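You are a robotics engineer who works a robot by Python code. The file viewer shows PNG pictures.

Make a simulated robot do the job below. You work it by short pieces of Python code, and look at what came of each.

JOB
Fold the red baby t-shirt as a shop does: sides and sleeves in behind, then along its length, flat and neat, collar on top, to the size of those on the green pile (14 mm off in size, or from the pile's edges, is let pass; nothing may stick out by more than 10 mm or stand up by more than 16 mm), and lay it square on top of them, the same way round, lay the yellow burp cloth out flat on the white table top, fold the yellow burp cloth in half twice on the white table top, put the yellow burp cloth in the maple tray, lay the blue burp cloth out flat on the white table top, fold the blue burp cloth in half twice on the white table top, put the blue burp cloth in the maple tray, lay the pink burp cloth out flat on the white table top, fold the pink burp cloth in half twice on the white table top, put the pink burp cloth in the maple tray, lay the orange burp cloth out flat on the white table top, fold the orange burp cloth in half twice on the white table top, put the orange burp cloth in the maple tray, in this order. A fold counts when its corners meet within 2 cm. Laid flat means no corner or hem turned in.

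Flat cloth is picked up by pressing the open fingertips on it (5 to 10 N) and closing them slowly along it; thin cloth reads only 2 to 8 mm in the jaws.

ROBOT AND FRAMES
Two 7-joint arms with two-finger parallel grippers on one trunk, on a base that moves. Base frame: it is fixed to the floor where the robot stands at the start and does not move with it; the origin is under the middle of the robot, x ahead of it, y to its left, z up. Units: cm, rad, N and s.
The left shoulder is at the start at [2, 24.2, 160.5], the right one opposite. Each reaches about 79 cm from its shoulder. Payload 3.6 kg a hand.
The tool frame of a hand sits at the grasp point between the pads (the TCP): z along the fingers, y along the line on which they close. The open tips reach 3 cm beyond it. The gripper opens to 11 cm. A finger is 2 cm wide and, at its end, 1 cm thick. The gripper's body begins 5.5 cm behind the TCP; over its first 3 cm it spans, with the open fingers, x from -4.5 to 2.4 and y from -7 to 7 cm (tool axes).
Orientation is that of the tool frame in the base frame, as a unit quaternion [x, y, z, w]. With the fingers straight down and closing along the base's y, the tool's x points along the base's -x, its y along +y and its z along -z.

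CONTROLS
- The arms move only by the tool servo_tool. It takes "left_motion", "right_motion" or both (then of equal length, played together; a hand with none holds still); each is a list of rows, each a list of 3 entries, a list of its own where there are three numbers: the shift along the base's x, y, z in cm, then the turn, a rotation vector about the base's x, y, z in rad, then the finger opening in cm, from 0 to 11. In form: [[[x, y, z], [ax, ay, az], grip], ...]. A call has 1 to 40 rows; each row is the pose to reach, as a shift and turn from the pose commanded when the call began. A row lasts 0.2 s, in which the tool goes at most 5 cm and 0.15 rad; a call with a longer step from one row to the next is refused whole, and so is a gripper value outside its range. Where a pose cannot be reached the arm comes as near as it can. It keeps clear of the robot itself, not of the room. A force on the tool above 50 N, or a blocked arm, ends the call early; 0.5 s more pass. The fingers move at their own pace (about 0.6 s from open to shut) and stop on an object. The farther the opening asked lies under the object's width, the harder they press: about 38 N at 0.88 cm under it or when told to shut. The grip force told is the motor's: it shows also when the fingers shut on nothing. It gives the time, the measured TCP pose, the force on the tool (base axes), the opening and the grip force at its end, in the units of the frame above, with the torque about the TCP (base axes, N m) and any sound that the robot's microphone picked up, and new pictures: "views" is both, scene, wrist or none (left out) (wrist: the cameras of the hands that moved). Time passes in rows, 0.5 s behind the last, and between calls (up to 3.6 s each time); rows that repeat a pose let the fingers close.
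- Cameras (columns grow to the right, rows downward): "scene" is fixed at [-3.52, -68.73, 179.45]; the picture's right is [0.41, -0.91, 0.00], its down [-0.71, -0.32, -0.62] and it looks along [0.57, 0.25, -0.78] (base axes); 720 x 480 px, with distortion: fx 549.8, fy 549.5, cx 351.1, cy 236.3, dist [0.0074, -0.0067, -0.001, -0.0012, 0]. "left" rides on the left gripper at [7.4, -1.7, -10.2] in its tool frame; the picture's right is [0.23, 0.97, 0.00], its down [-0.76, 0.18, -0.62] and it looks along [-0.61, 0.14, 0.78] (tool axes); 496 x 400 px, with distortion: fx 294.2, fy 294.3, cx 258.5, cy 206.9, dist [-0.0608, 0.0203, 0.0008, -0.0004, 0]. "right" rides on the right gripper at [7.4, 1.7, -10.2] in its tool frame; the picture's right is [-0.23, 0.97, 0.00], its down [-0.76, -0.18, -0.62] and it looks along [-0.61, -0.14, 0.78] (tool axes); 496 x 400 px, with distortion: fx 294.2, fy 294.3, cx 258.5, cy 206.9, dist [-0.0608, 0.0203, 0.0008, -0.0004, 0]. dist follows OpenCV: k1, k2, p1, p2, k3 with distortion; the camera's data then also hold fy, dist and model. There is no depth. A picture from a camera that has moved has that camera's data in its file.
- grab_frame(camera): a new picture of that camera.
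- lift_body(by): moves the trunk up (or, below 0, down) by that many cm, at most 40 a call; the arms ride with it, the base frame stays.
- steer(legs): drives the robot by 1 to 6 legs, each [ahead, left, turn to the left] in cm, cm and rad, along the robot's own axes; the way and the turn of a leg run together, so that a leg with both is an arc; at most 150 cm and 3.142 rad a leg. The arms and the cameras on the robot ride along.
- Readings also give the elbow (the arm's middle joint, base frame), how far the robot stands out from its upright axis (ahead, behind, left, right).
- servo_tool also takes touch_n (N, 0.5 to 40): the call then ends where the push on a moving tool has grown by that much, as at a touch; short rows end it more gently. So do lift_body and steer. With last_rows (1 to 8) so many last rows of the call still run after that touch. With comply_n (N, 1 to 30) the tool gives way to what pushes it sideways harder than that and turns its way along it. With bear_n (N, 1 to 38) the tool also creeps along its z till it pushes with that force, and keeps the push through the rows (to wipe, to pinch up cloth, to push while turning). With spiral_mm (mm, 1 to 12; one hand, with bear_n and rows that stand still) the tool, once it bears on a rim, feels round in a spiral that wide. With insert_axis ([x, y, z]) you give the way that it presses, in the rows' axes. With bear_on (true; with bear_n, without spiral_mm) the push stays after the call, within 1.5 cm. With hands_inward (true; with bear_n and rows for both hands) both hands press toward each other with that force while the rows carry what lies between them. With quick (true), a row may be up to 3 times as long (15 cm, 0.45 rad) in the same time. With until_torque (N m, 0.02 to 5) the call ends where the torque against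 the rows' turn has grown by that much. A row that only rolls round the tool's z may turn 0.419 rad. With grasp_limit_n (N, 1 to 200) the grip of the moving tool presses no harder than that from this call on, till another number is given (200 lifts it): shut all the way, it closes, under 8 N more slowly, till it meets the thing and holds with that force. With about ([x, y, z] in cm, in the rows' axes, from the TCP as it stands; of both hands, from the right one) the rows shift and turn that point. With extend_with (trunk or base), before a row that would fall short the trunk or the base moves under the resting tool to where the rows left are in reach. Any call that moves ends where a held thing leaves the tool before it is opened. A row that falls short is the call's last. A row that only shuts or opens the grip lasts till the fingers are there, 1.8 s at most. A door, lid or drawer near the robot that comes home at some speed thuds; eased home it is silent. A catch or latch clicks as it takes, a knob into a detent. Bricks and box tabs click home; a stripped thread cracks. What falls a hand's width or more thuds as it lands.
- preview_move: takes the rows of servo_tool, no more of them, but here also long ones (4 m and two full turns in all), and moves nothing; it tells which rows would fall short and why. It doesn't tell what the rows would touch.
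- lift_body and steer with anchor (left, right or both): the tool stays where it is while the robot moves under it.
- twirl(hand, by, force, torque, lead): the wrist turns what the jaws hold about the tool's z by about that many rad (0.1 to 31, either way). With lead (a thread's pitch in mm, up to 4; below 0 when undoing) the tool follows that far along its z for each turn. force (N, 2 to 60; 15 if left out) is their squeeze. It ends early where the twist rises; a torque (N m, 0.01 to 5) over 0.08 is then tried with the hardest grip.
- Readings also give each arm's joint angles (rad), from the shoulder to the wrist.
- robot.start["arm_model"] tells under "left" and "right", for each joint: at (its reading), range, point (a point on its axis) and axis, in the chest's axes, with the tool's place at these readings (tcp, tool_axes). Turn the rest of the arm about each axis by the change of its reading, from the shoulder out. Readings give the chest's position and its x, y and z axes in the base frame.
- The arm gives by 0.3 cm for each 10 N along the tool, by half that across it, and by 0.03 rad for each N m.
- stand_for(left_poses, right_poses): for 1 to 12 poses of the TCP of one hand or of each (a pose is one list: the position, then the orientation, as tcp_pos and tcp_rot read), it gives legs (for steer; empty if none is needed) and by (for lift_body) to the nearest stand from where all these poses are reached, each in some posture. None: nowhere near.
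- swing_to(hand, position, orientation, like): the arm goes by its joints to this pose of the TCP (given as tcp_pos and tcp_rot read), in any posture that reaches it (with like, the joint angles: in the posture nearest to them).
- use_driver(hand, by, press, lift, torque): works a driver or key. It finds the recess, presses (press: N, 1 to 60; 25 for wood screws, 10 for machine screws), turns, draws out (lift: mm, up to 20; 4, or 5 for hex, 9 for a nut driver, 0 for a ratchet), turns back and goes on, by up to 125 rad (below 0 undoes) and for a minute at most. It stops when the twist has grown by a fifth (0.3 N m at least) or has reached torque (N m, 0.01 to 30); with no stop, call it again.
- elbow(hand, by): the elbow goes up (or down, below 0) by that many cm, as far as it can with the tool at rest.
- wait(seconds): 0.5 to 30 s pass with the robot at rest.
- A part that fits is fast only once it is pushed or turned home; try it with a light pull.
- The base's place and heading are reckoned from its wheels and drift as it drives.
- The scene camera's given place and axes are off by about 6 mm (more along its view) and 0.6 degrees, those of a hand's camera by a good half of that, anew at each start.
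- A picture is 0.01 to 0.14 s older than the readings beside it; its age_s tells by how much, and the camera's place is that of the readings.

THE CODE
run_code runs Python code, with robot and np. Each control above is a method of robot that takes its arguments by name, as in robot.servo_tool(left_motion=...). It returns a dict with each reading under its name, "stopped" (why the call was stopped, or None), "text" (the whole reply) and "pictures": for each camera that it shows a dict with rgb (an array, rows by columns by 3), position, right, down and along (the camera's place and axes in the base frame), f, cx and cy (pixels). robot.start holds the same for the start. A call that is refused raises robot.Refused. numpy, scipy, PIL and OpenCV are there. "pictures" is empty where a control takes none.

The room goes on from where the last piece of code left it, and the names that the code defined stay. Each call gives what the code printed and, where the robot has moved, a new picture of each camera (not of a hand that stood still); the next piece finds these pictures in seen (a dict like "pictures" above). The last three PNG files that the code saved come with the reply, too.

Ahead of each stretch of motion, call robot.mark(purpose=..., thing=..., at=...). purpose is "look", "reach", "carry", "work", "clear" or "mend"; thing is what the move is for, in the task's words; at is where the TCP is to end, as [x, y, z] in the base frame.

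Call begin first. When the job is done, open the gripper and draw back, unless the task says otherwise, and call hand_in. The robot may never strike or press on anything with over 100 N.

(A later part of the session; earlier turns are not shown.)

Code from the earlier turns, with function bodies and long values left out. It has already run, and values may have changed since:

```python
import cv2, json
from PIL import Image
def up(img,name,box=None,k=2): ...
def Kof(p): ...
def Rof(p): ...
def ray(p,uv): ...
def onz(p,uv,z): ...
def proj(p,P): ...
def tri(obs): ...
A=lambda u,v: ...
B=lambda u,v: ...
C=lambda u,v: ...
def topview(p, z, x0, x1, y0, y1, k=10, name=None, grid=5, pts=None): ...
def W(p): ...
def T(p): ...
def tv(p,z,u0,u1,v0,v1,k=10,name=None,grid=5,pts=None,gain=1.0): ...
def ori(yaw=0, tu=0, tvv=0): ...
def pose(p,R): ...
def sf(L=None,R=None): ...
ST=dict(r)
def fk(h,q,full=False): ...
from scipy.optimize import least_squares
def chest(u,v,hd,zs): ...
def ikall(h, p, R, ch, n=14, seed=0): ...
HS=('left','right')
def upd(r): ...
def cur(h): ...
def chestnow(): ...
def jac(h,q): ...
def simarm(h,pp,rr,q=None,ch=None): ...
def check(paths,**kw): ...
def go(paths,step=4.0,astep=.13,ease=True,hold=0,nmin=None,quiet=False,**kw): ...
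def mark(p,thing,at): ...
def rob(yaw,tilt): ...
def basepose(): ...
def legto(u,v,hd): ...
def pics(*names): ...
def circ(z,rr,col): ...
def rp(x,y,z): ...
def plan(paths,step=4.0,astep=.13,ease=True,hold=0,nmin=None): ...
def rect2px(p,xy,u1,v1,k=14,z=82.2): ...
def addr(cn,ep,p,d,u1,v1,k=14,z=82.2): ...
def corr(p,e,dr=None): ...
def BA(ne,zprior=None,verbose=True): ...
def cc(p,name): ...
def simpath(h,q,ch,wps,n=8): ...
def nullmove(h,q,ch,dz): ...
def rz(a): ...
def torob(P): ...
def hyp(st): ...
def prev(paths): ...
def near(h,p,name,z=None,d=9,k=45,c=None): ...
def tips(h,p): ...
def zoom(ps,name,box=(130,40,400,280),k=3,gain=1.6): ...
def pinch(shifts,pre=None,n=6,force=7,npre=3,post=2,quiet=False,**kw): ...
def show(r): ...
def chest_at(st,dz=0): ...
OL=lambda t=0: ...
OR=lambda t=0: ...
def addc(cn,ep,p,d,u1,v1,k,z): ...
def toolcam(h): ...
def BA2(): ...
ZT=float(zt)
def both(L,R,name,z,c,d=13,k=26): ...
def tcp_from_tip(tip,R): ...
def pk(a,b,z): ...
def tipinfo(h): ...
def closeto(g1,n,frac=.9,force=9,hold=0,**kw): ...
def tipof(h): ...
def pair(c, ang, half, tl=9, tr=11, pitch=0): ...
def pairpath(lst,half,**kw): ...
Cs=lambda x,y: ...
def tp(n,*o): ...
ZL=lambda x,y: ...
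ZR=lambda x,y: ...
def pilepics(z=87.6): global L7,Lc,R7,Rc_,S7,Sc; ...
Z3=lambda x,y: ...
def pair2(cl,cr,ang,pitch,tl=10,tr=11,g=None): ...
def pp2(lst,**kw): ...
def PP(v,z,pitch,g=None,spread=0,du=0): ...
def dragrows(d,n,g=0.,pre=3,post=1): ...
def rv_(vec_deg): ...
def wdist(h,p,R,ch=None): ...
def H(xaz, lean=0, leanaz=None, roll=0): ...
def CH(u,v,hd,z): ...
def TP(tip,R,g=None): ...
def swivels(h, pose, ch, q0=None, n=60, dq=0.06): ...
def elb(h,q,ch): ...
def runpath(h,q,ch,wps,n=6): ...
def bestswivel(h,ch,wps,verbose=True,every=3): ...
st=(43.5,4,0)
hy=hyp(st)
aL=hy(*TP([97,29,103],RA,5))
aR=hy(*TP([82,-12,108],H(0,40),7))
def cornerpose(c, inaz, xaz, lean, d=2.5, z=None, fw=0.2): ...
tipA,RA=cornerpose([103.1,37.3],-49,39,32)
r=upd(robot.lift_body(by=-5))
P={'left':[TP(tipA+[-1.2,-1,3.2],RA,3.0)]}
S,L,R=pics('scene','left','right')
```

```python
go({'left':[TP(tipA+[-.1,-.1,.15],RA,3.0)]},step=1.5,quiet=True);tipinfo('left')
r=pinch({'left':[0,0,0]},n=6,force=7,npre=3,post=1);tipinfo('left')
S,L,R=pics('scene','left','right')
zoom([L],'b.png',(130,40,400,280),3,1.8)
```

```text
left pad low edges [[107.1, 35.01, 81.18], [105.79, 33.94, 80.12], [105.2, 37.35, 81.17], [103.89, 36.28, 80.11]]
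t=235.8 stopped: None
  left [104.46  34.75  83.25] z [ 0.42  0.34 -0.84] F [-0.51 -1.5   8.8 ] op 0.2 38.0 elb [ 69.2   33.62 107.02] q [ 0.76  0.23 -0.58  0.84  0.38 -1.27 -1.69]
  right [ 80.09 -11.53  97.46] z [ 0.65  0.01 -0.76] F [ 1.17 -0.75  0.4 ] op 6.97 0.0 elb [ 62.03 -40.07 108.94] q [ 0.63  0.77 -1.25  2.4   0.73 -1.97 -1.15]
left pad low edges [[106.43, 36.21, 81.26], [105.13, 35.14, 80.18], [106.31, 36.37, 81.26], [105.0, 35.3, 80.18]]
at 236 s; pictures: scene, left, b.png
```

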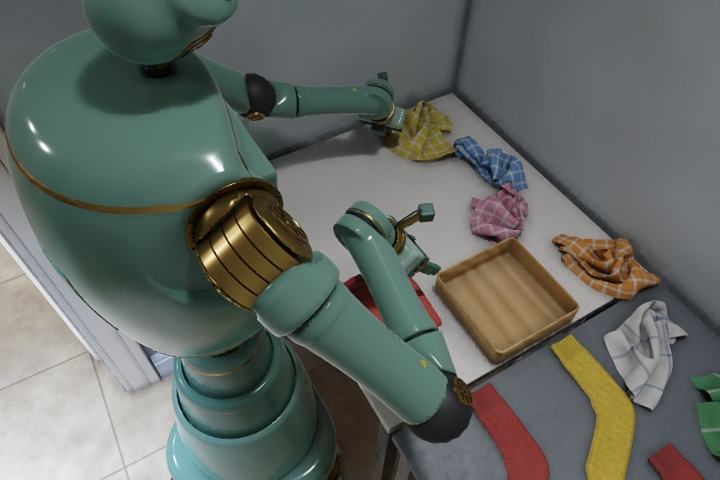

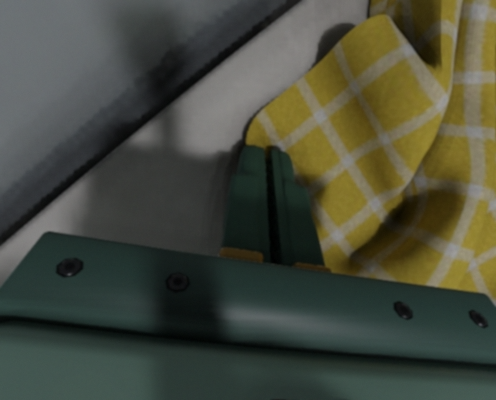

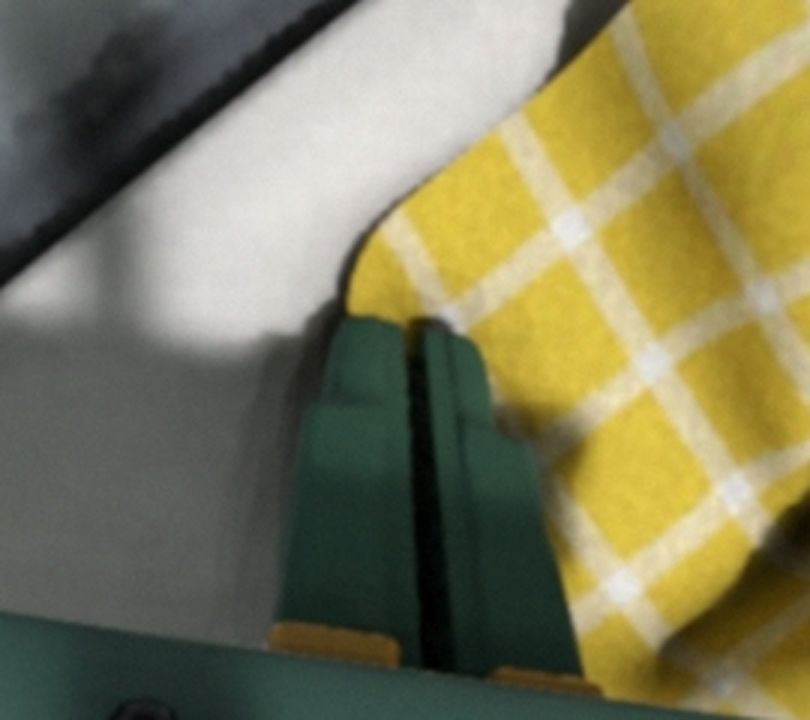

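```python
RH=H(75,50,0)
RP=H(52,78)
t=tipof('left')
P={'left':[TP(t+[-2,-1,3],RA,0),TP([96,30,92],H(50,38,25),0),TP([95,22,106],H(65,45,10),0),TP([97,17,119],RH,0)],
   'right':[TP([83,-11,96.5],H(10,48),7),TP([85,-9,97],H(25,58),7),TP([86,-6,97],H(40,70),7),TP([87,-3,97],RP,7)]}
check(P,step=3)
print(wdist('left',P['left'][-1][0],RH),wdist('right',P['right'][-1][0],RP))
```

```text
18 rows: every row is in reach
  left q_end [ 0.7  -0.39 -0.16  2.11  0.49 -2.41 -1.  ] elbow end [ 66.88  15.94 107.43] max v 36.2 min z 99.8 err 0.0
  right q_end [ 0.52  0.91 -1.2   2.   -0.9  -0.18 -1.37] elbow end [ 58.64 -43.07 110.25] max v -40.4 min z 109.3 err 0.0
34.663841861657986 37.46784334469757
at 236 s; pictures: scene
```

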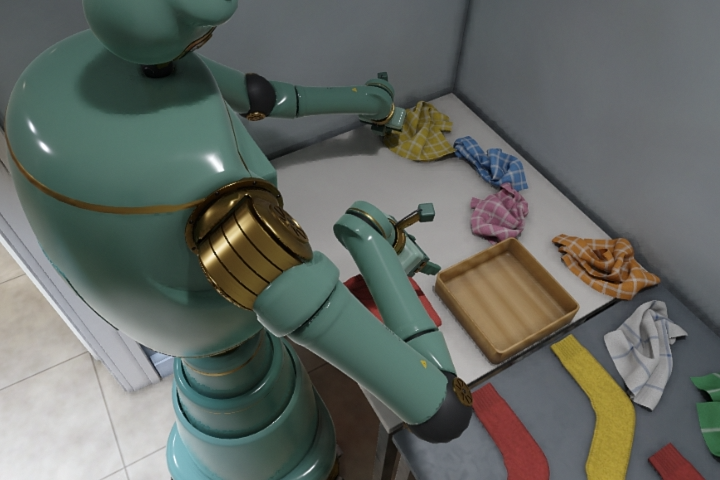

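```python
RH=H(70,64,0)
RP=H(42,64)
P={'left':[TP(t+[-2,-1,3],RA,0),TP([97,30,92],H(48,42,22),0),TP([97,24,106],H(60,54,8),0),TP([99,19,119],RH,0)],
   'right':[TP([83,-10,96.5],H(10,46),7),TP([85,-6,97.5],H(22,54),7),TP([86,-2,98.5],H(34,60),7),TP([87.5,2,99],RP,7)]}
check(P,step=3)
```

```text
17 rows: every row is in reach
  left q_end [ 0.6  -0.1  -0.28  2.18  0.43 -2.   -1.09] elbow end [ 65.76  24.53 103.62] max v 36.8 min z 100.1 err 0.0
  right q_end [ 0.89  0.76 -1.5   2.17  0.14 -0.9  -1.75] elbow end [ 66.51 -39.27 112.18] max v -39.3 min z 109.2 err 0.0
at 236 s; pictures: scene
```

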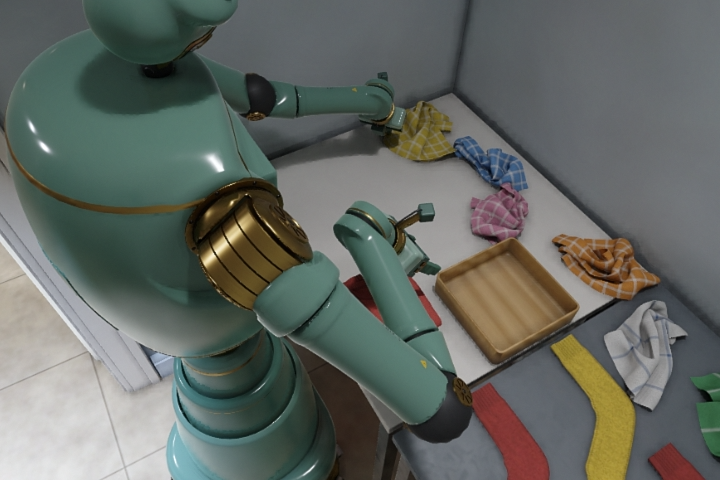

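```python
P['left']=[TP(t+[-1.5,-2.2,2.5],RA,0),TP([100,26,90],H(48,40,30),0),TP([99,20.5,104],H(60,54,15),0),TP([99,19,119],RH,0)]
check(P,step=3)
```

```text
17 rows: every row is in reach
  left q_end [ 0.59 -0.13 -0.26  2.18  0.41 -1.98 -1.13] elbow end [ 65.48  23.58 103.58] max v 34.1 min z 100.7 err 0.0
  right q_end [ 0.89  0.76 -1.5   2.17  0.14 -0.9  -1.75] elbow end [ 66.51 -39.27 112.18] max v -39.3 min z 109.2 err 0.0
at 236 s; pictures: scene
```

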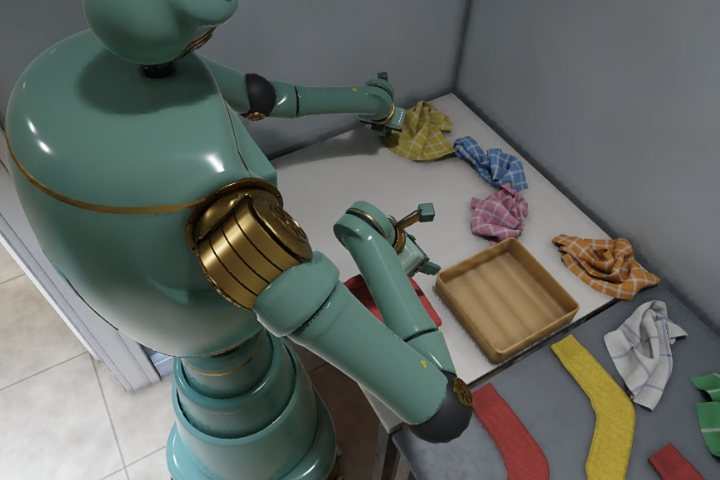

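```python
P['left']=[TP(t+[-2,-2.2,2.5],RA,0),TP([98.5,25.5,90],H(48,40,30),0),TP([98,20.5,104],H(60,54,15),0),TP([99,19,119],RH,0)]
mark('carry','yellow burp cloth',P['left'][-1][0])
go(P,step=3)
S,L,R=pics('scene','left','right')
up(S['rgb'],'c.png',(340,20,520,240),4);up(R['rgb'],'b.png',None,2)
```

```text
t=239.9 stopped: None
  left [ 96.3   19.21 120.08] z [ 0.9  -0.01 -0.44] F [-0.78  0.55 -0.7 ] op 0.18 38.2 elb [ 65.05  23.83 103.4 ] q [ 0.58 -0.13 -0.26  2.19  0.42 -1.98 -1.14]
  right [ 85.59   0.06 100.32] z [ 0.67  0.6  -0.44] F [ 0.35  1.38 -1.2 ] op 6.97 0.1 elb [ 66.34 -39.16 112.44] q [ 0.88  0.76 -1.49  2.17  0.14 -0.9  -1.76]
at 241 s; pictures: scene, right, left, c.png, b.png
```

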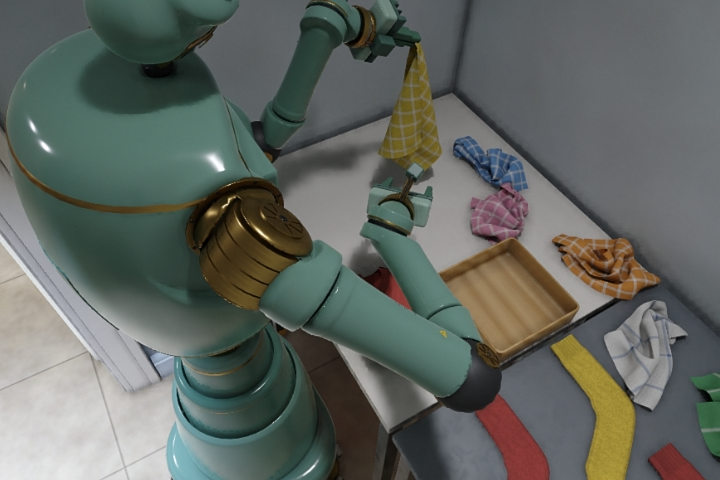

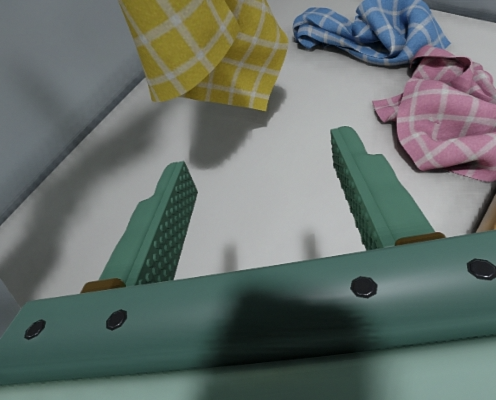

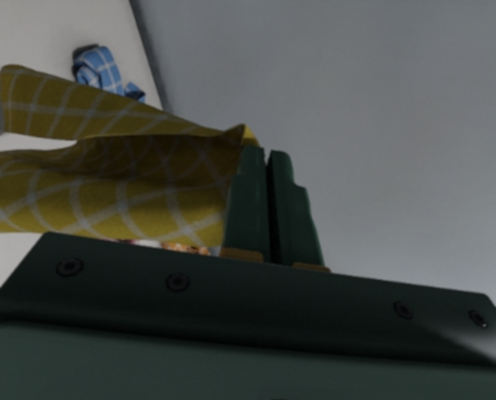

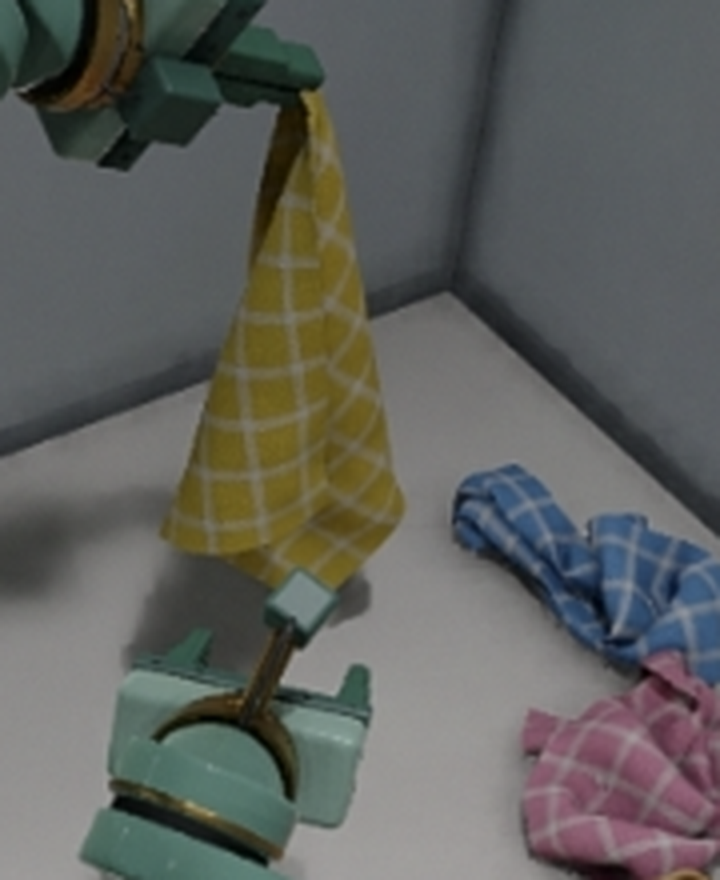

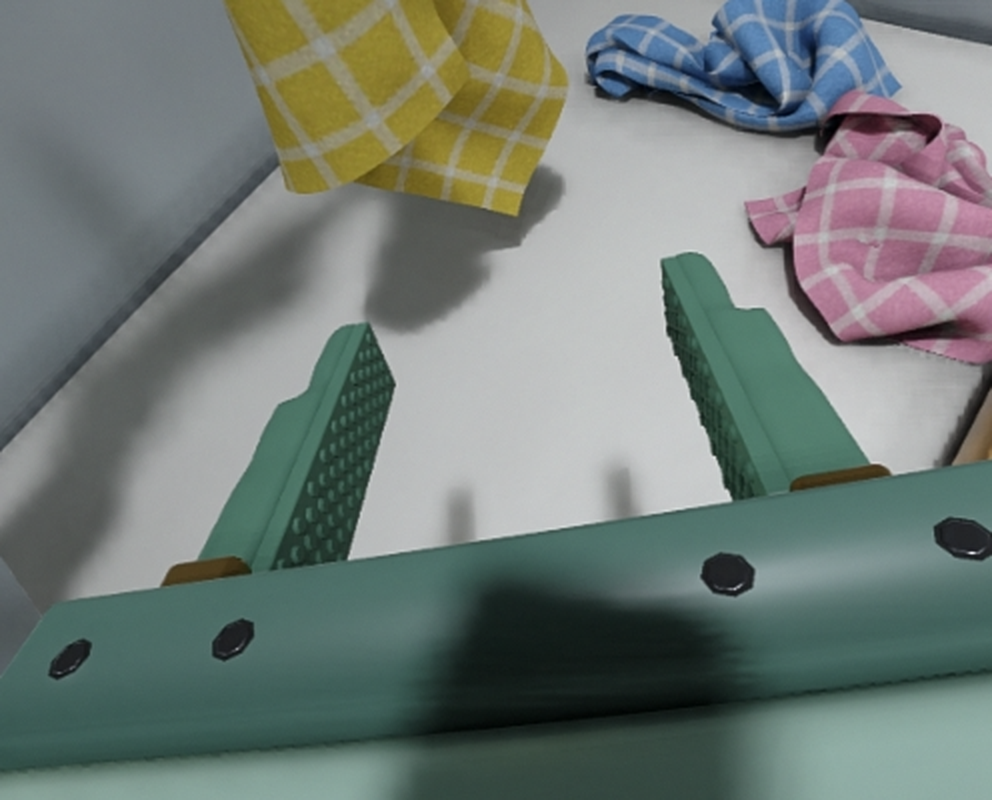

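```python
Sc=cc(S,'scene');Rc=cc(R,'right');Lc=cc(L,'left')
Bp=tp('B',(Sc,(380.4,153.8)),(Rc,(143.5,95.5)))
tp('flap right end',(Sc,(421.8,142)),(Rc,(235,33)))
tp('cross1',(Sc,(340+210/4,20+527/4)),(Rc,(158,77)))
tp('cross2',(Sc,(340+262/4,20+523/4)),(Rc,(187,60)))
tp('right tip',(Sc,(441,147.5)),(Rc,(284,40)))
print(tipof('left'),T(Lc['position']))
up(np.clip(L['rgb']*2.2,0,255).astype(np.uint8),'b.png',None,2)
```

```text
B [88.99 15.15 96.35] [0.08, 0.08]
flap right end [101.59  16.98  92.63] [0.07, 0.07]
cross1 [89.63 11.87 99.05] [0.15, 0.15]
cross2 [91.54 10.3  99.58] [0.39, 0.39]
right tip [108.24  16.82  87.46] [0.49, 0.49]
[ 98.99  19.19 118.76] [ 87.23  26.84 125.02]
at 241 s; pictures: b.png
```

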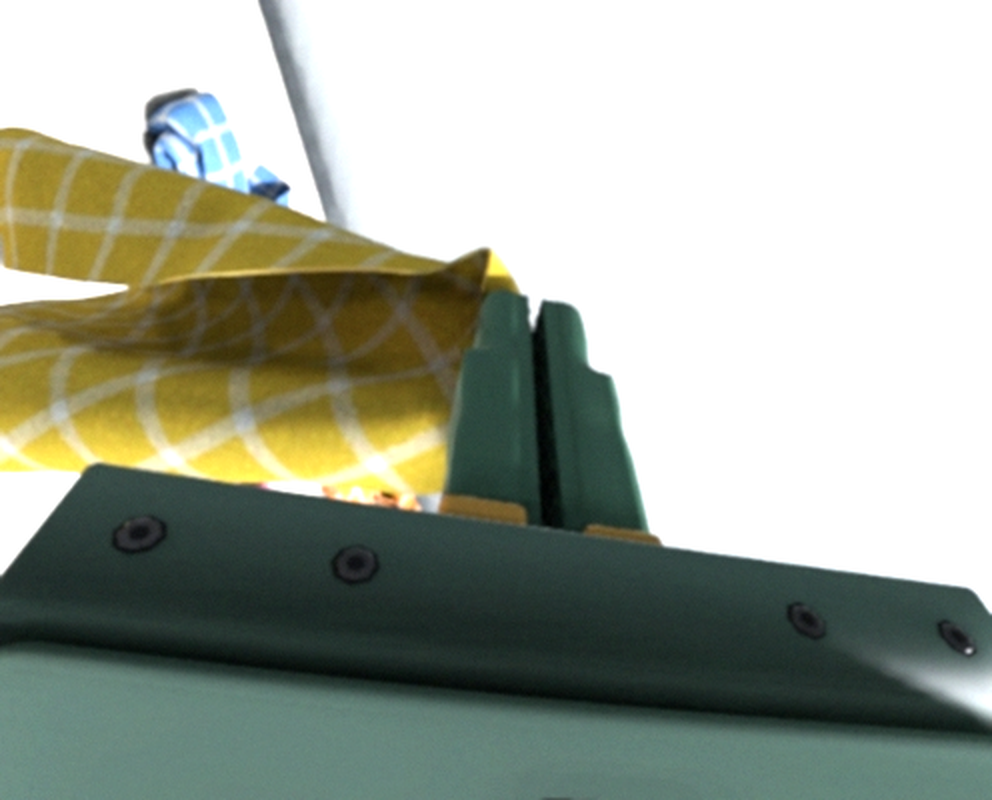

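```python
def onsphere(cam,uv,c,r):
    o=T(cam['position']);d=T(ray(cam,uv)[0]);d=d/np.linalg.norm(d);m=o-c;b=m@d;D=b*b-(m@m-r*r)
    if D<0: return [o-b*d]
    return [(o+(-b+s*np.sqrt(D))*d).round(1) for s in(-1,1)]
G=tipof('left')
print('B',onsphere(Rc,(143.5,95.5),G,25.2),onsphere(Sc,(380.4,153.8),G,25.2))
for k,(a,b) in enumerate([((158,77),(392.5,151.7)),((187,60),(405.5,150.7)),((213,36),(416,146))]):
    r_=np.hypot(22.8,2.3+2.93*k-3);print(k,onsphere(Rc,a,G,r_),onsphere(Sc,b,G,r_))
RH2=rz(40)*cur('left')[1]
P={'left':[TP([100,25,119],RH2,0)]}
check(P,step=2,astep=.08)
```

```text
B [array([ 85.1,   3.3, 104.9]), array([89.4, 16.2, 95.6])] [array([ 81.4,   4.3, 108.6]), array([89.2, 15.6, 95.8])]
0 [array([ 88.83,  10.27, 100.1 ])] [array([ 85.6,   6.2, 105.6]), array([89.6, 11.7, 99.3])]
1 [array([ 89.3,   7.1, 101.8]), array([92.3, 12.3, 97.9])] [array([ 86.6,   3.5, 107.6]), array([93.2, 11.9, 97.8])]
2 [array([ 89. ,   3.9, 104.2]), array([97.2, 14.9, 95.9])] [array([ 86.8,   0.9, 110.7]), array([97.2, 13.4, 96.2])]
11 rows: every row is in reach
  left q_end [ 0.7  -0.26 -0.32  1.87 -0.23 -2.1  -0.68] elbow end [ 67.62  19.38 106.47] max v 23.5 min z 103.5 err 0.0
at 246 s; pictures: scene
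```

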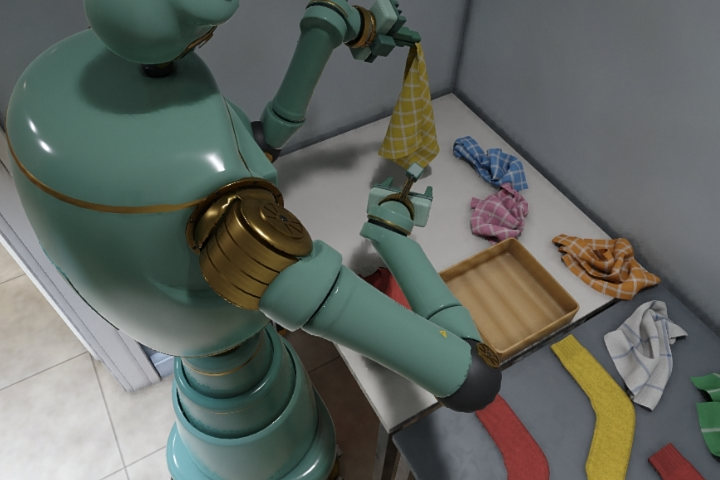

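```python
RL0=cur('left')[1];RH2=rz(55)*RL0
RP2=H(15,72)
P={'left':[TP([100.5,24,119],rz(30)*RL0,0),TP([101,26.5,119],rz(50)*RL0,0),TP([101,27,119],RH2,0)],
   'right':[TP([87.5,3,99],H(36,66),6),TP([88,9,99],H(24,70),6),TP([89,13.5,99],RP2,6)]}
check(P,step=2,astep=.08)
```

```text
16 rows: every row is in reach
  left q_end [ 0.8  -0.32 -0.25  1.64 -0.4  -2.15 -0.47] elbow end [ 69.54  17.91 109.02] max v 23.6 min z 103.5 err 0.0
  right q_end [ 0.58  0.1  -1.36  1.8  -0.18 -1.54 -1.45] elbow end [ 64.16 -20.24 102.06] max v -20.2 min z 102.1 err 0.0
at 246 s; pictures: scene
```

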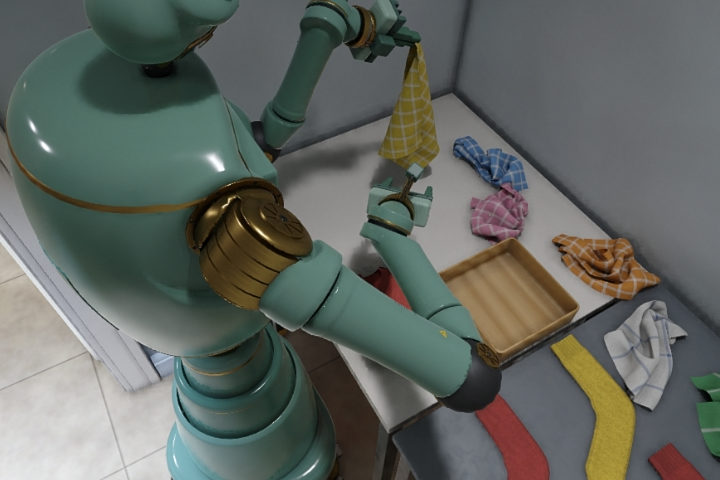

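```python
def spheres(h,q,ch):
    o,Rc=ch;a,b,pts=fk(h,q,True);P_=[o+Rc@p for p in pts];a=o+Rc@a;b=Rc@b;S_=[]
    for t_ in np.linspace(.3,1,5): S_.append(np.r_[P_[1]+(P_[3]-P_[1])*t_,6.0])
    for t_ in np.linspace(.15,1,7): S_.append(np.r_[P_[3]+(P_[5]-P_[3])*t_,4.8])
    S_.append(np.r_[a-14*b[:,2],4.5])
    for y in (-5,-2,2,5):
        for x in (-2.3,.2): S_.append(np.r_[a+b@[x,y,-7.5],2.5])
    for z in (-3,0,2): S_.append(np.r_[a+b@[0,0,z],2.0])
    S_.append(np.r_[a+b@[8,-1.7 if h=='left' else 1.7,-11],2.6])
    return np.array(S_)
def clear2(qL,qR,ch):
    a=spheres('left',qL,ch);b=spheres('right',qR,ch)
    D=np.linalg.norm(a[:,None,:3]-b[None,:,:3],axis=-1)-a[:,None,3]-b[None,:,3];i,j=np.unravel_index(D.argmin(),D.shape)
    return D.min(),int(i),int(j)
def check2(paths,q0=None,ch=None,pv=True,**kw):
    rows,ab=plan(paths,**kw);n=len(next(iter(rows.values())));ch=ch or chestnow()
    if pv: print(n,'rows:',robot.preview_move(**{h+'_motion':v[:40] for h,v in rows.items()})['text'])
    QQ={}
    for h in HS:
        q=np.array((q0 or {}).get(h,ST[h+'_joint angles']),float)
        if h in rows:
            Q,El,err=simarm(h,*ab[h],q=q,ch=ch);QQ[h]=Q;sp=np.array([spheres(h,x,ch) for x in Q])
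            print(' ',h,'q_end',Q[-1].round(2),'elb',El[-1].round(1),'| arm max v %.1f, elbow min z %.1f, q2min %.2f q4min %.2f q6 %.2f..%.2f err %.1f'%((sp[...,1]+sp[...,3]).max(),El[:,2].min(),Q[:,1].min(),Q[:,3].min(),Q[:,5].min(),Q[:,5].max(),err.max()))
        else: QQ[h]=np.array([q]*n)
    c=[clear2(a,b,ch) for a,b in zip(QQ['left'],QQ['right'])];k=int(np.argmin([x[0] for x in c]));print('  clearance %.1f'%c[k][0],c[k][1:],'row',k)
    return {h:QQ[h][-1] for h in HS}
check2(P,pv=False,step=2,astep=.08)
for dz,tipL,rot,az in [(0,[101,30,119],50,25),(3,[101,27,119],50,25),(3,[102,28,119],55,20),(5,[101,27,119],55,20)]:
    q1=nullmove('left',ST['left_joint angles'],chestnow(),dz) if dz else ST['left_joint angles']
    Bq=np.array(tipL)+rz(rot).apply([-9.7,-3.4,-23]);Rr=H(az,72);zz=T(Rr.apply([0,0,1]))
    P2={'left':[TP(np.array(tipL)-[.5,2,0],rz(30)*RL0,0),TP(tipL,rz(rot)*RL0,0),TP(tipL,rz(rot)*RL0,0)],'right':[TP([87.5,3,99],H(36,66),6),TP(Bq-7*zz,Rr,6),TP(Bq+2*zz+[0,0,1],Rr,6)]}
    print(dz,tipL,rot,az,Bq.round(1));check2(P2,q0={'left':q1},pv=False)
```

```text
left q_end [ 0.8  -0.32 -0.25  1.64 -0.4  -2.15 -0.47] elb [ 69.5  17.9 109. ] | arm max v 32.7, elbow min z 103.5, q2min -0.32 q4min 1.64 q6 -2.15..-1.98 err 0.0
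  right q_end [ 0.58  0.1  -1.36  1.8  -0.18 -1.54 -1.45] elb [ 64.2 -20.2 102.1] | arm max v 18.3, elbow min z 102.1, q2min 0.10 q4min 1.80 q6 -1.54..-0.90 err 0.0
  clearance -0.4 (4, 11) row 15
0 [101, 30, 119] 50 25 [97.4 20.4 96. ]
  left q_end [ 0.76 -0.23 -0.23  1.77 -0.29 -2.1  -0.61] elb [ 69.3  20.6 107.6] | arm max v 32.9, elbow min z 103.5, q2min -0.23 q4min 1.77 q6 -2.10..-1.98 err 0.0
  right q_end [ 0.86 -0.08 -1.41  1.23 -0.19 -1.01 -1.47] elb [ 70.3 -14.5 107.6] | arm max v 24.0, elbow min z 104.2, q2min -0.08 q4min 1.23 q6 -1.29..-0.91 err 0.0
  clearance 1.3 (4, 11) row 10
   null left [ 0.72  0.24 -0.5   2.19  0.68 -2.05 -0.68] [ 68.28  34.3  106.23]
3 [101, 27, 119] 50 25 [97.4 17.4 96. ]
  left q_end [ 0.85 -0.08 -0.47  1.72  0.11 -2.45 -0.19] elb [ 71.4  24.6 108.8] | arm max v 40.0, elbow min z 106.2, q2min -0.08 q4min 1.72 q6 -2.45..-2.08 err 0.0
  right q_end [ 0.84  0.02 -1.4   1.34 -0.17 -1.02 -1.49] elb [ 70.3 -17.6 107. ] | arm max v 21.0, elbow min z 104.3, q2min 0.02 q4min 1.34 q6 -1.27..-0.91 err 0.0
  clearance 5.8 (7, 24) row 8
   null left [ 0.72  0.24 -0.5   2.19  0.68 -2.05 -0.68] [ 68.28  34.3  106.23]
3 [102, 28, 119] 55 20 [99.2 18.1 96. ]
  left q_end [ 0.89 -0.1  -0.44  1.61  0.07 -2.45 -0.14] elb [ 72.2  24.1 109.9] | arm max v 40.1, elbow min z 106.3, q2min -0.10 q4min 1.61 q6 -2.45..-2.07 err 0.0
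  right q_end [ 0.86 -0.07 -1.39  1.21 -0.19 -1.06 -1.43] elb [ 70.4 -14.8 107.6] | arm max v 22.6, elbow min z 104.1, q2min -0.07 q4min 1.21 q6 -1.34..-0.91 err 0.0
  clearance 4.5 (7, 24) row 9
   null left [ 0.79  0.35 -0.6   2.19  0.75 -2.05 -0.55] [ 69.17  37.35 108.17]
5 [101, 27, 119] 55 20 [98.2 17.1 96. ]
  left q_end [ 0.9  -0.07 -0.5   1.64  0.21 -2.59 -0.  ] elb [ 72.4  24.7 110. ] | arm max v 43.0, elbow min z 107.8, q2min -0.07 q4min 1.64 q6 -2.59..-2.08 err 0.0
  right q_end [ 0.83 -0.03 -1.38  1.29 -0.18 -1.1  -1.44] elb [ 70.1 -16.2 107. ] | arm max v 21.6, elbow min z 103.8, q2min -0.03 q4min 1.29 q6 -1.35..-0.91 err 0.0
  clearance 5.0 (7, 24) row 8
at 246 s; pictures: none, as the robot has not moved
```

```python
mark('reach','yellow burp cloth',[92,16,98])
r=upd(robot.elbow(hand='left',by=2.2));print(T(r['left_elbow']))
tipL=np.array([101,28,119.]);rot=50;az=25
Bq=tipL+rz(rot).apply([-9.7,-3.4,-23]);Rr=H(az,72);zz=T(Rr.apply([0,0,1]))
P={'left':[TP(tipL-[.8,3,0],rz(25)*RL0,0),TP(tipL-[.1,.5,0],rz(45)*RL0,0),TP(tipL,rz(rot)*RL0,0)],'right':[TP([87.5,3,99],H(38,66),6),TP([88.5,9,99],H(30,70),6),TP(Bq-8*zz+[0,0,1],Rr,6)]}
check2(P,step=1.6,astep=.07)
go(P,step=1.6,astep=.07)
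S,L,R=pics('scene','left','right')
up(S['rgb'],'c.png',(300,20,480,240),4);up(R['rgb'],'b.png',None,2)
```

```text
[ 67.75  32.89 105.69]
18 rows: every row is in reach
  left q_end [ 0.83 -0.08 -0.43  1.74  0.06 -2.4  -0.26] elb [ 71.1  24.6 108.5] | arm max v 38.8, elbow min z 105.5, q2min -0.08 q4min 1.74 q6 -2.40..-2.06 err 0.0
  right q_end [ 0.69  0.16 -1.38  1.8  -0.11 -1.33 -1.55] elb [ 66.8 -22.2 103.9] | arm max v 18.0, elbow min z 103.9, q2min 0.16 q4min 1.80 q6 -1.33..-0.90 err 0.0
  clearance 5.0 (7, 24) row 17
t=251.3 stopped: None
  left [ 99.25  25.88 120.09] z [ 0.59  0.68 -0.44] F [ 0.58  0.06 -0.4 ] op 0.18 38.4 elb [ 70.86  24.65 108.23] q [ 0.83 -0.08 -0.43  1.74  0.06 -2.4  -0.27]
  right [ 87.93  13.94 100.63] z [ 0.86  0.4  -0.31] F [-0.46 -0.22  0.1 ] op 6.07 0.1 elb [ 66.69 -21.95 103.75] q [ 0.69  0.16 -1.38  1.8  -0.1  -1.34 -1.56]
at 253 s; pictures: scene, right, left, c.png, b.png
```

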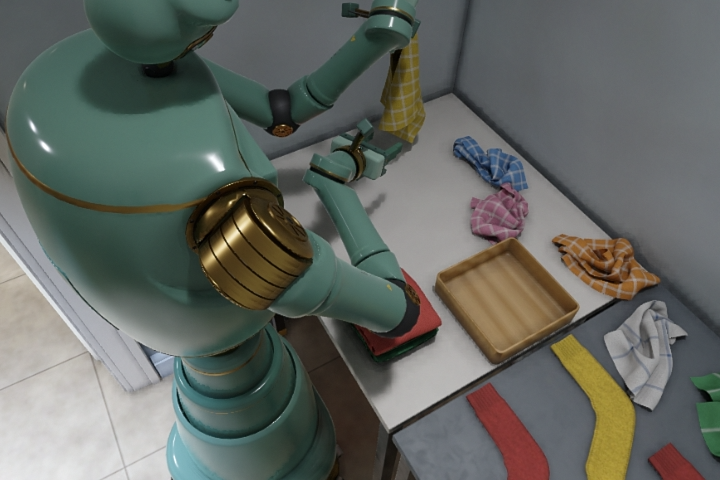

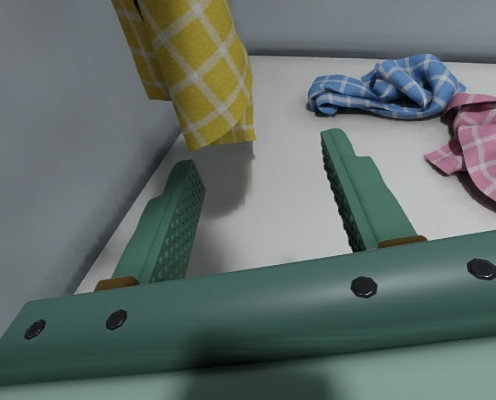

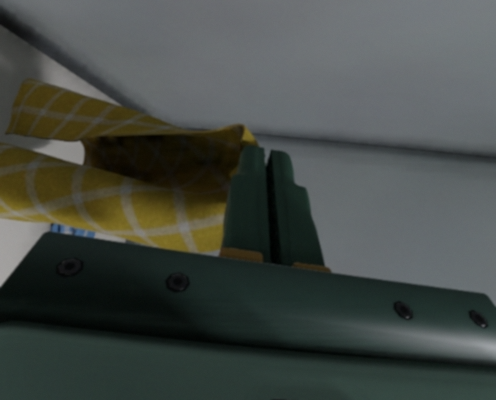

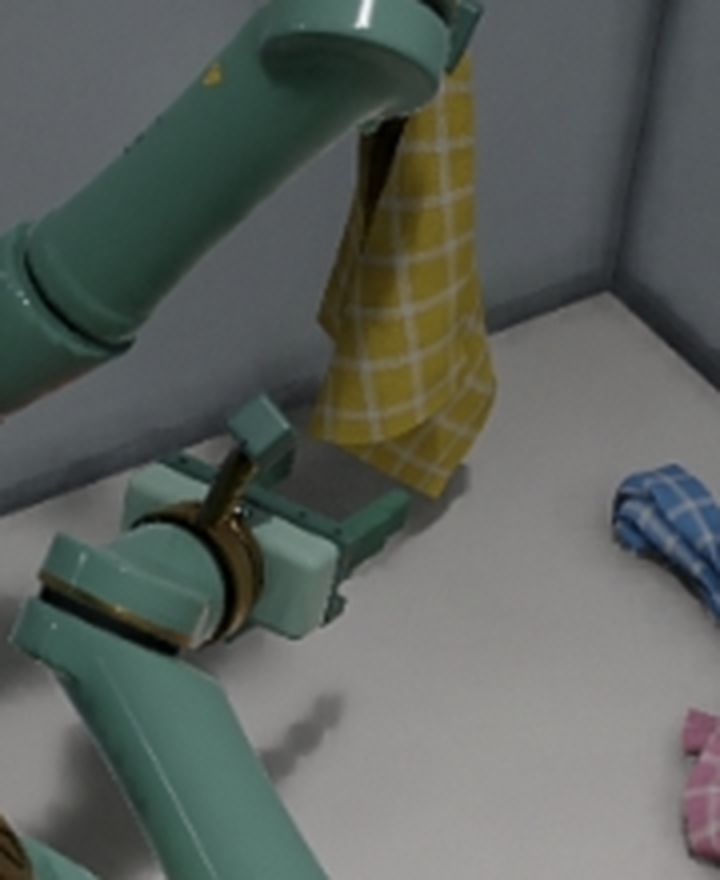

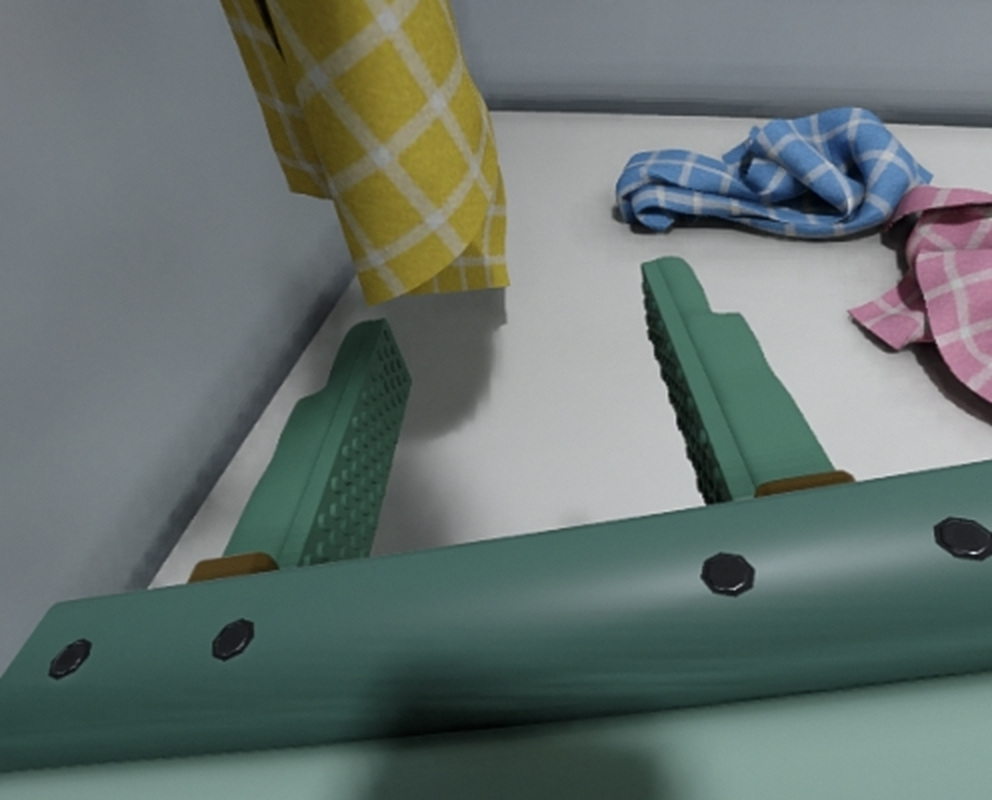

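```python
Sc=cc(S,'scene');Rc=cc(R,'right');G=tipof('left')
def sc(x,y): return (300+x/4-.5+.125,20+y/4-.5+.125)
def rc(x,y): return (x/2-.25,y/2-.25)
Bp=tp('B',(Sc,sc(310,436)),(Rc,rc(370,304)));print(np.linalg.norm(Bp-G))
c1=tp('x1',(Sc,sc(378,428)),(Rc,rc(388,258)));print(np.linalg.norm(c1-G))
c2=tp('x2',(Sc,sc(420,412)),(Rc,rc(434,220)));print(np.linalg.norm(c2-G))
c3=tp('x3',(Sc,sc(369,373)),(Rc,rc(333,188)));print(np.linalg.norm(c3-G))
tp('D',(Sc,sc(318,320)),(Rc,rc(290,191)));tp('C',(Sc,sc(438,497)),(Rc,rc(508,287)))
print(onsphere(Rc,rc(370,304),G,25.2),onsphere(Rc,rc(388,258),G,22.9),onsphere(Rc,rc(434,220),G,23))
print(tipof('right'))
```

```text
B [92.27 21.9  96.99] [0.04, 0.04]
24.22676954539894
x1 [103.11  30.83  87.24] [0.72, 0.72]
31.73360238877944
x2 [104.19  27.62  89.84] [0.23, 0.23]
29.10171797689142
x3 [97.68 25.52 97.33] [0.9, 0.9]
21.828269731185113
D [99.33 31.72 95.54] [0.26, 0.26]
C [103.51  23.86  85.88] [0.07, 0.07]
[array([ 84.8,  12.8, 106.8]), array([93.9, 23.9, 94.9])] [array([ 88.9,  16.6, 103. ]), array([93.2, 21.1, 98.4])] [array([ 88.8,  15. , 104.2]), array([96.3, 21.2, 97.3])]
[90.52 15.13 99.69]
at 253 s; pictures: none, as the robot has not moved
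```

```python
Bq=np.array([92.7,22.4,96.5]);Rr=H(24,72);zz=T(Rr.apply([0,0,1]));yy=T(Rr.apply([0,1,0]));xx=T(Rr.apply([1,0,0]))
tg=Bq+yy*.7+xx*1.6
P={'right':[TP(tg-3.5*zz,Rr,5)]}
check2({'right':P['right']+[TP(tg+2.8*zz,Rr,5)]},step=2)
go(P,step=2)
S,L,R2=pics('scene','left','right')
up(S['rgb'],'c.png',(300,20,480,240),4);up(R2['rgb'],'b.png',None,2)
```

```text
8 rows: every row is in reach
  right q_end [ 0.8  -0.13 -1.4   1.29 -0.19 -1.14 -1.47] elb [ 68.8 -13.2 106.5] | arm max v 26.1, elbow min z 103.9, q2min -0.13 q4min 1.29 q6 -1.35..-1.14 err 0.0
  clearance 0.8 (4, 11) row 5
t=255.9 stopped: None
  left [ 99.23  25.87 120.1 ] z [ 0.59  0.68 -0.44] F [-0.4  0.2  0. ] op 0.18 37.5 elb [ 70.86  24.65 108.23] q [ 0.83 -0.08 -0.43  1.74  0.06 -2.4  -0.27]
  right [87.6  19.5  99.97] z [ 0.87  0.39 -0.31] F [ 0.14 -0.52  0.6 ] op 5.07 0.0 elb [ 66.31 -16.63 103.64] q [ 0.68 -0.02 -1.39  1.61 -0.16 -1.33 -1.52]
at 256 s; pictures: scene, right, c.png, b.png
```

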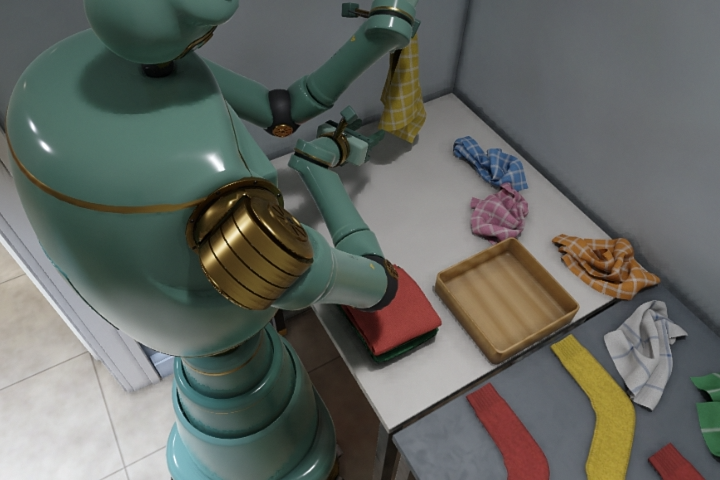

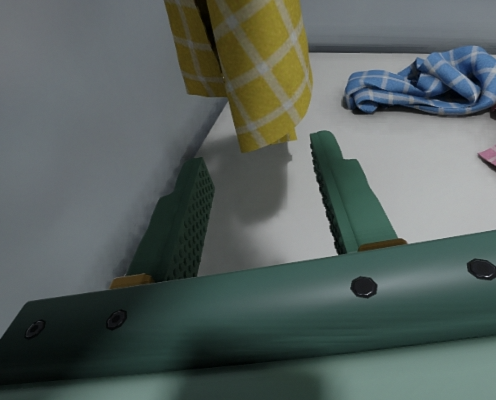

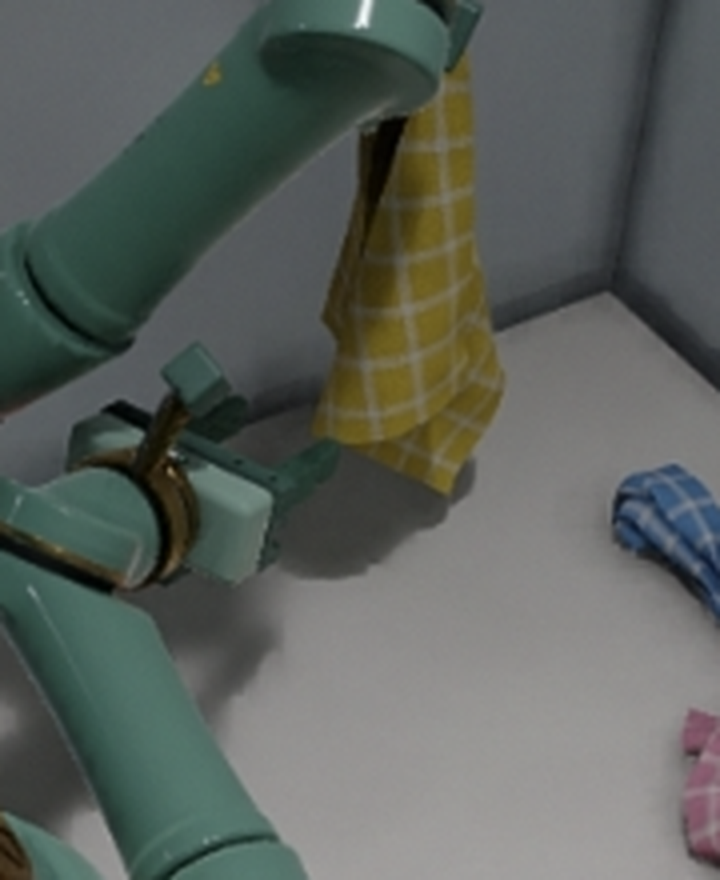

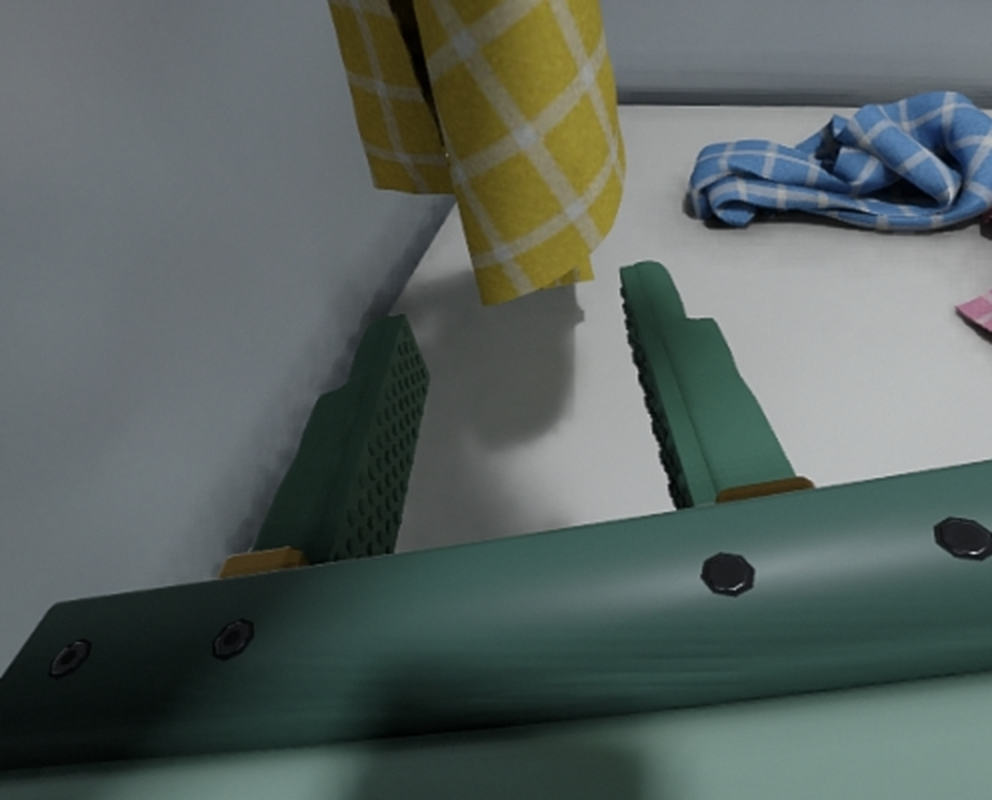

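```python
Rc2=cc(R2,'right');Sc=cc(S,'scene')
tp('B rr',(Rc,rc(370,304)),(Rc2,rc(483,306)));tp('B sr',(Sc,sc(313,431)),(Rc2,rc(483,306)))
x1=tp('x1',(Rc,rc(388,258)),(Rc2,rc(503,254)));x2=tp('x2',(Rc,rc(434,220)),(Rc2,rc(573,211)));x3=tp('x3',(Rc,rc(381,156)),(Rc2,rc(527,137)))
print(np.linalg.norm(x1-x2),np.linalg.norm(x2-x3),np.linalg.norm(x1-G))
```

```text
B rr [95.21 25.49 93.2 ] [0.0, 0.0]
B sr [94.54 24.97 94.06] [0.02, 0.02]
x1 [97.01 25.02 94.29] [0.01, 0.01]
x2 [96.85 21.69 96.75] [0.01, 0.01]
x3 [96.65 22.64 99.64] [0.0, 0.0]
4.143017218356019 3.0478621263949632 24.97852649086257
at 256 s; pictures: none, as the robot has not moved
```

```python
def rayT(cam,uv):
    d=T(ray(cam,uv)[0]);return T(cam['position']),d/np.linalg.norm(d)
def thread(cam,uvs,s=2.93):
    o=T(cam['position']);D=np.array([rayT(cam,u)[1] for u in uvs])
    def f(x):
        P_=o+D*x[:,None];d=np.diff(P_,axis=0)
        return np.r_[np.linalg.norm(d,axis=1)-s,np.diff(d,axis=0).ravel()*2]
    best=min((least_squares(f,np.linspace(20,20-k,len(uvs))) for k in(2,5,-3)),key=lambda r:r.cost);return (o+D*best.x[:,None]).round(1),best.cost
print(thread(Rc2,[rc(573,211),rc(527,137),rc(463,43)]))
print(thread(Rc,[rc(434,220),rc(381,156),rc(316,74)]))
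for r_ in (24.5,25,25.5,26,27): print(r_,onsphere(Rc2,rc(483,306),G,r_)[-1])
o,d=rayT(Rc2,rc(483,306));print(o,d,tipof('right'))
```

```text
(array([[ 95.3,  21. ,  98.1],
       [ 94.8,  21.7, 100.9],
       [ 94.3,  22.5, 103.6]]), np.float64(0.018388836944073568))
(array([[ 95.7,  20.7,  97.9],
       [ 95.2,  21.4, 100.7],
       [ 94.9,  22. , 103.5]]), np.float64(0.008556658382977167))
24.5 [92.9 23.7 96.1]
25 [93.6 24.2 95.2]
25.5 [94.2 24.7 94.4]
26 [94.8 25.2 93.7]
27 [95.9 26.1 92.3]
[ 81.75  15.04 109.62] [ 0.57  0.44 -0.69] [90.2  20.67 99.04]
at 256 s; pictures: none, as the robot has not moved
```

```python
ims=[];ims2=[]
for i in range(5):
    S,R=pics('scene','right');ims.append(R['rgb'][0:200,130:350]);ims2.append(cv2.resize(S['rgb'][30:160,360:440],None,fx=4,fy=4,interpolation=cv2.INTER_CUBIC))
    if i<4: r=upd(robot.wait(seconds=.6))
print(r['clock'])
Image.fromarray(cv2.resize(np.hstack(ims),None,fx=1.7,fy=1.7)).save('b.png');Image.fromarray(np.hstack(ims2)).save('c.png')
```

```text
259.9
at 260 s; pictures: scene, b.png, c.png
```

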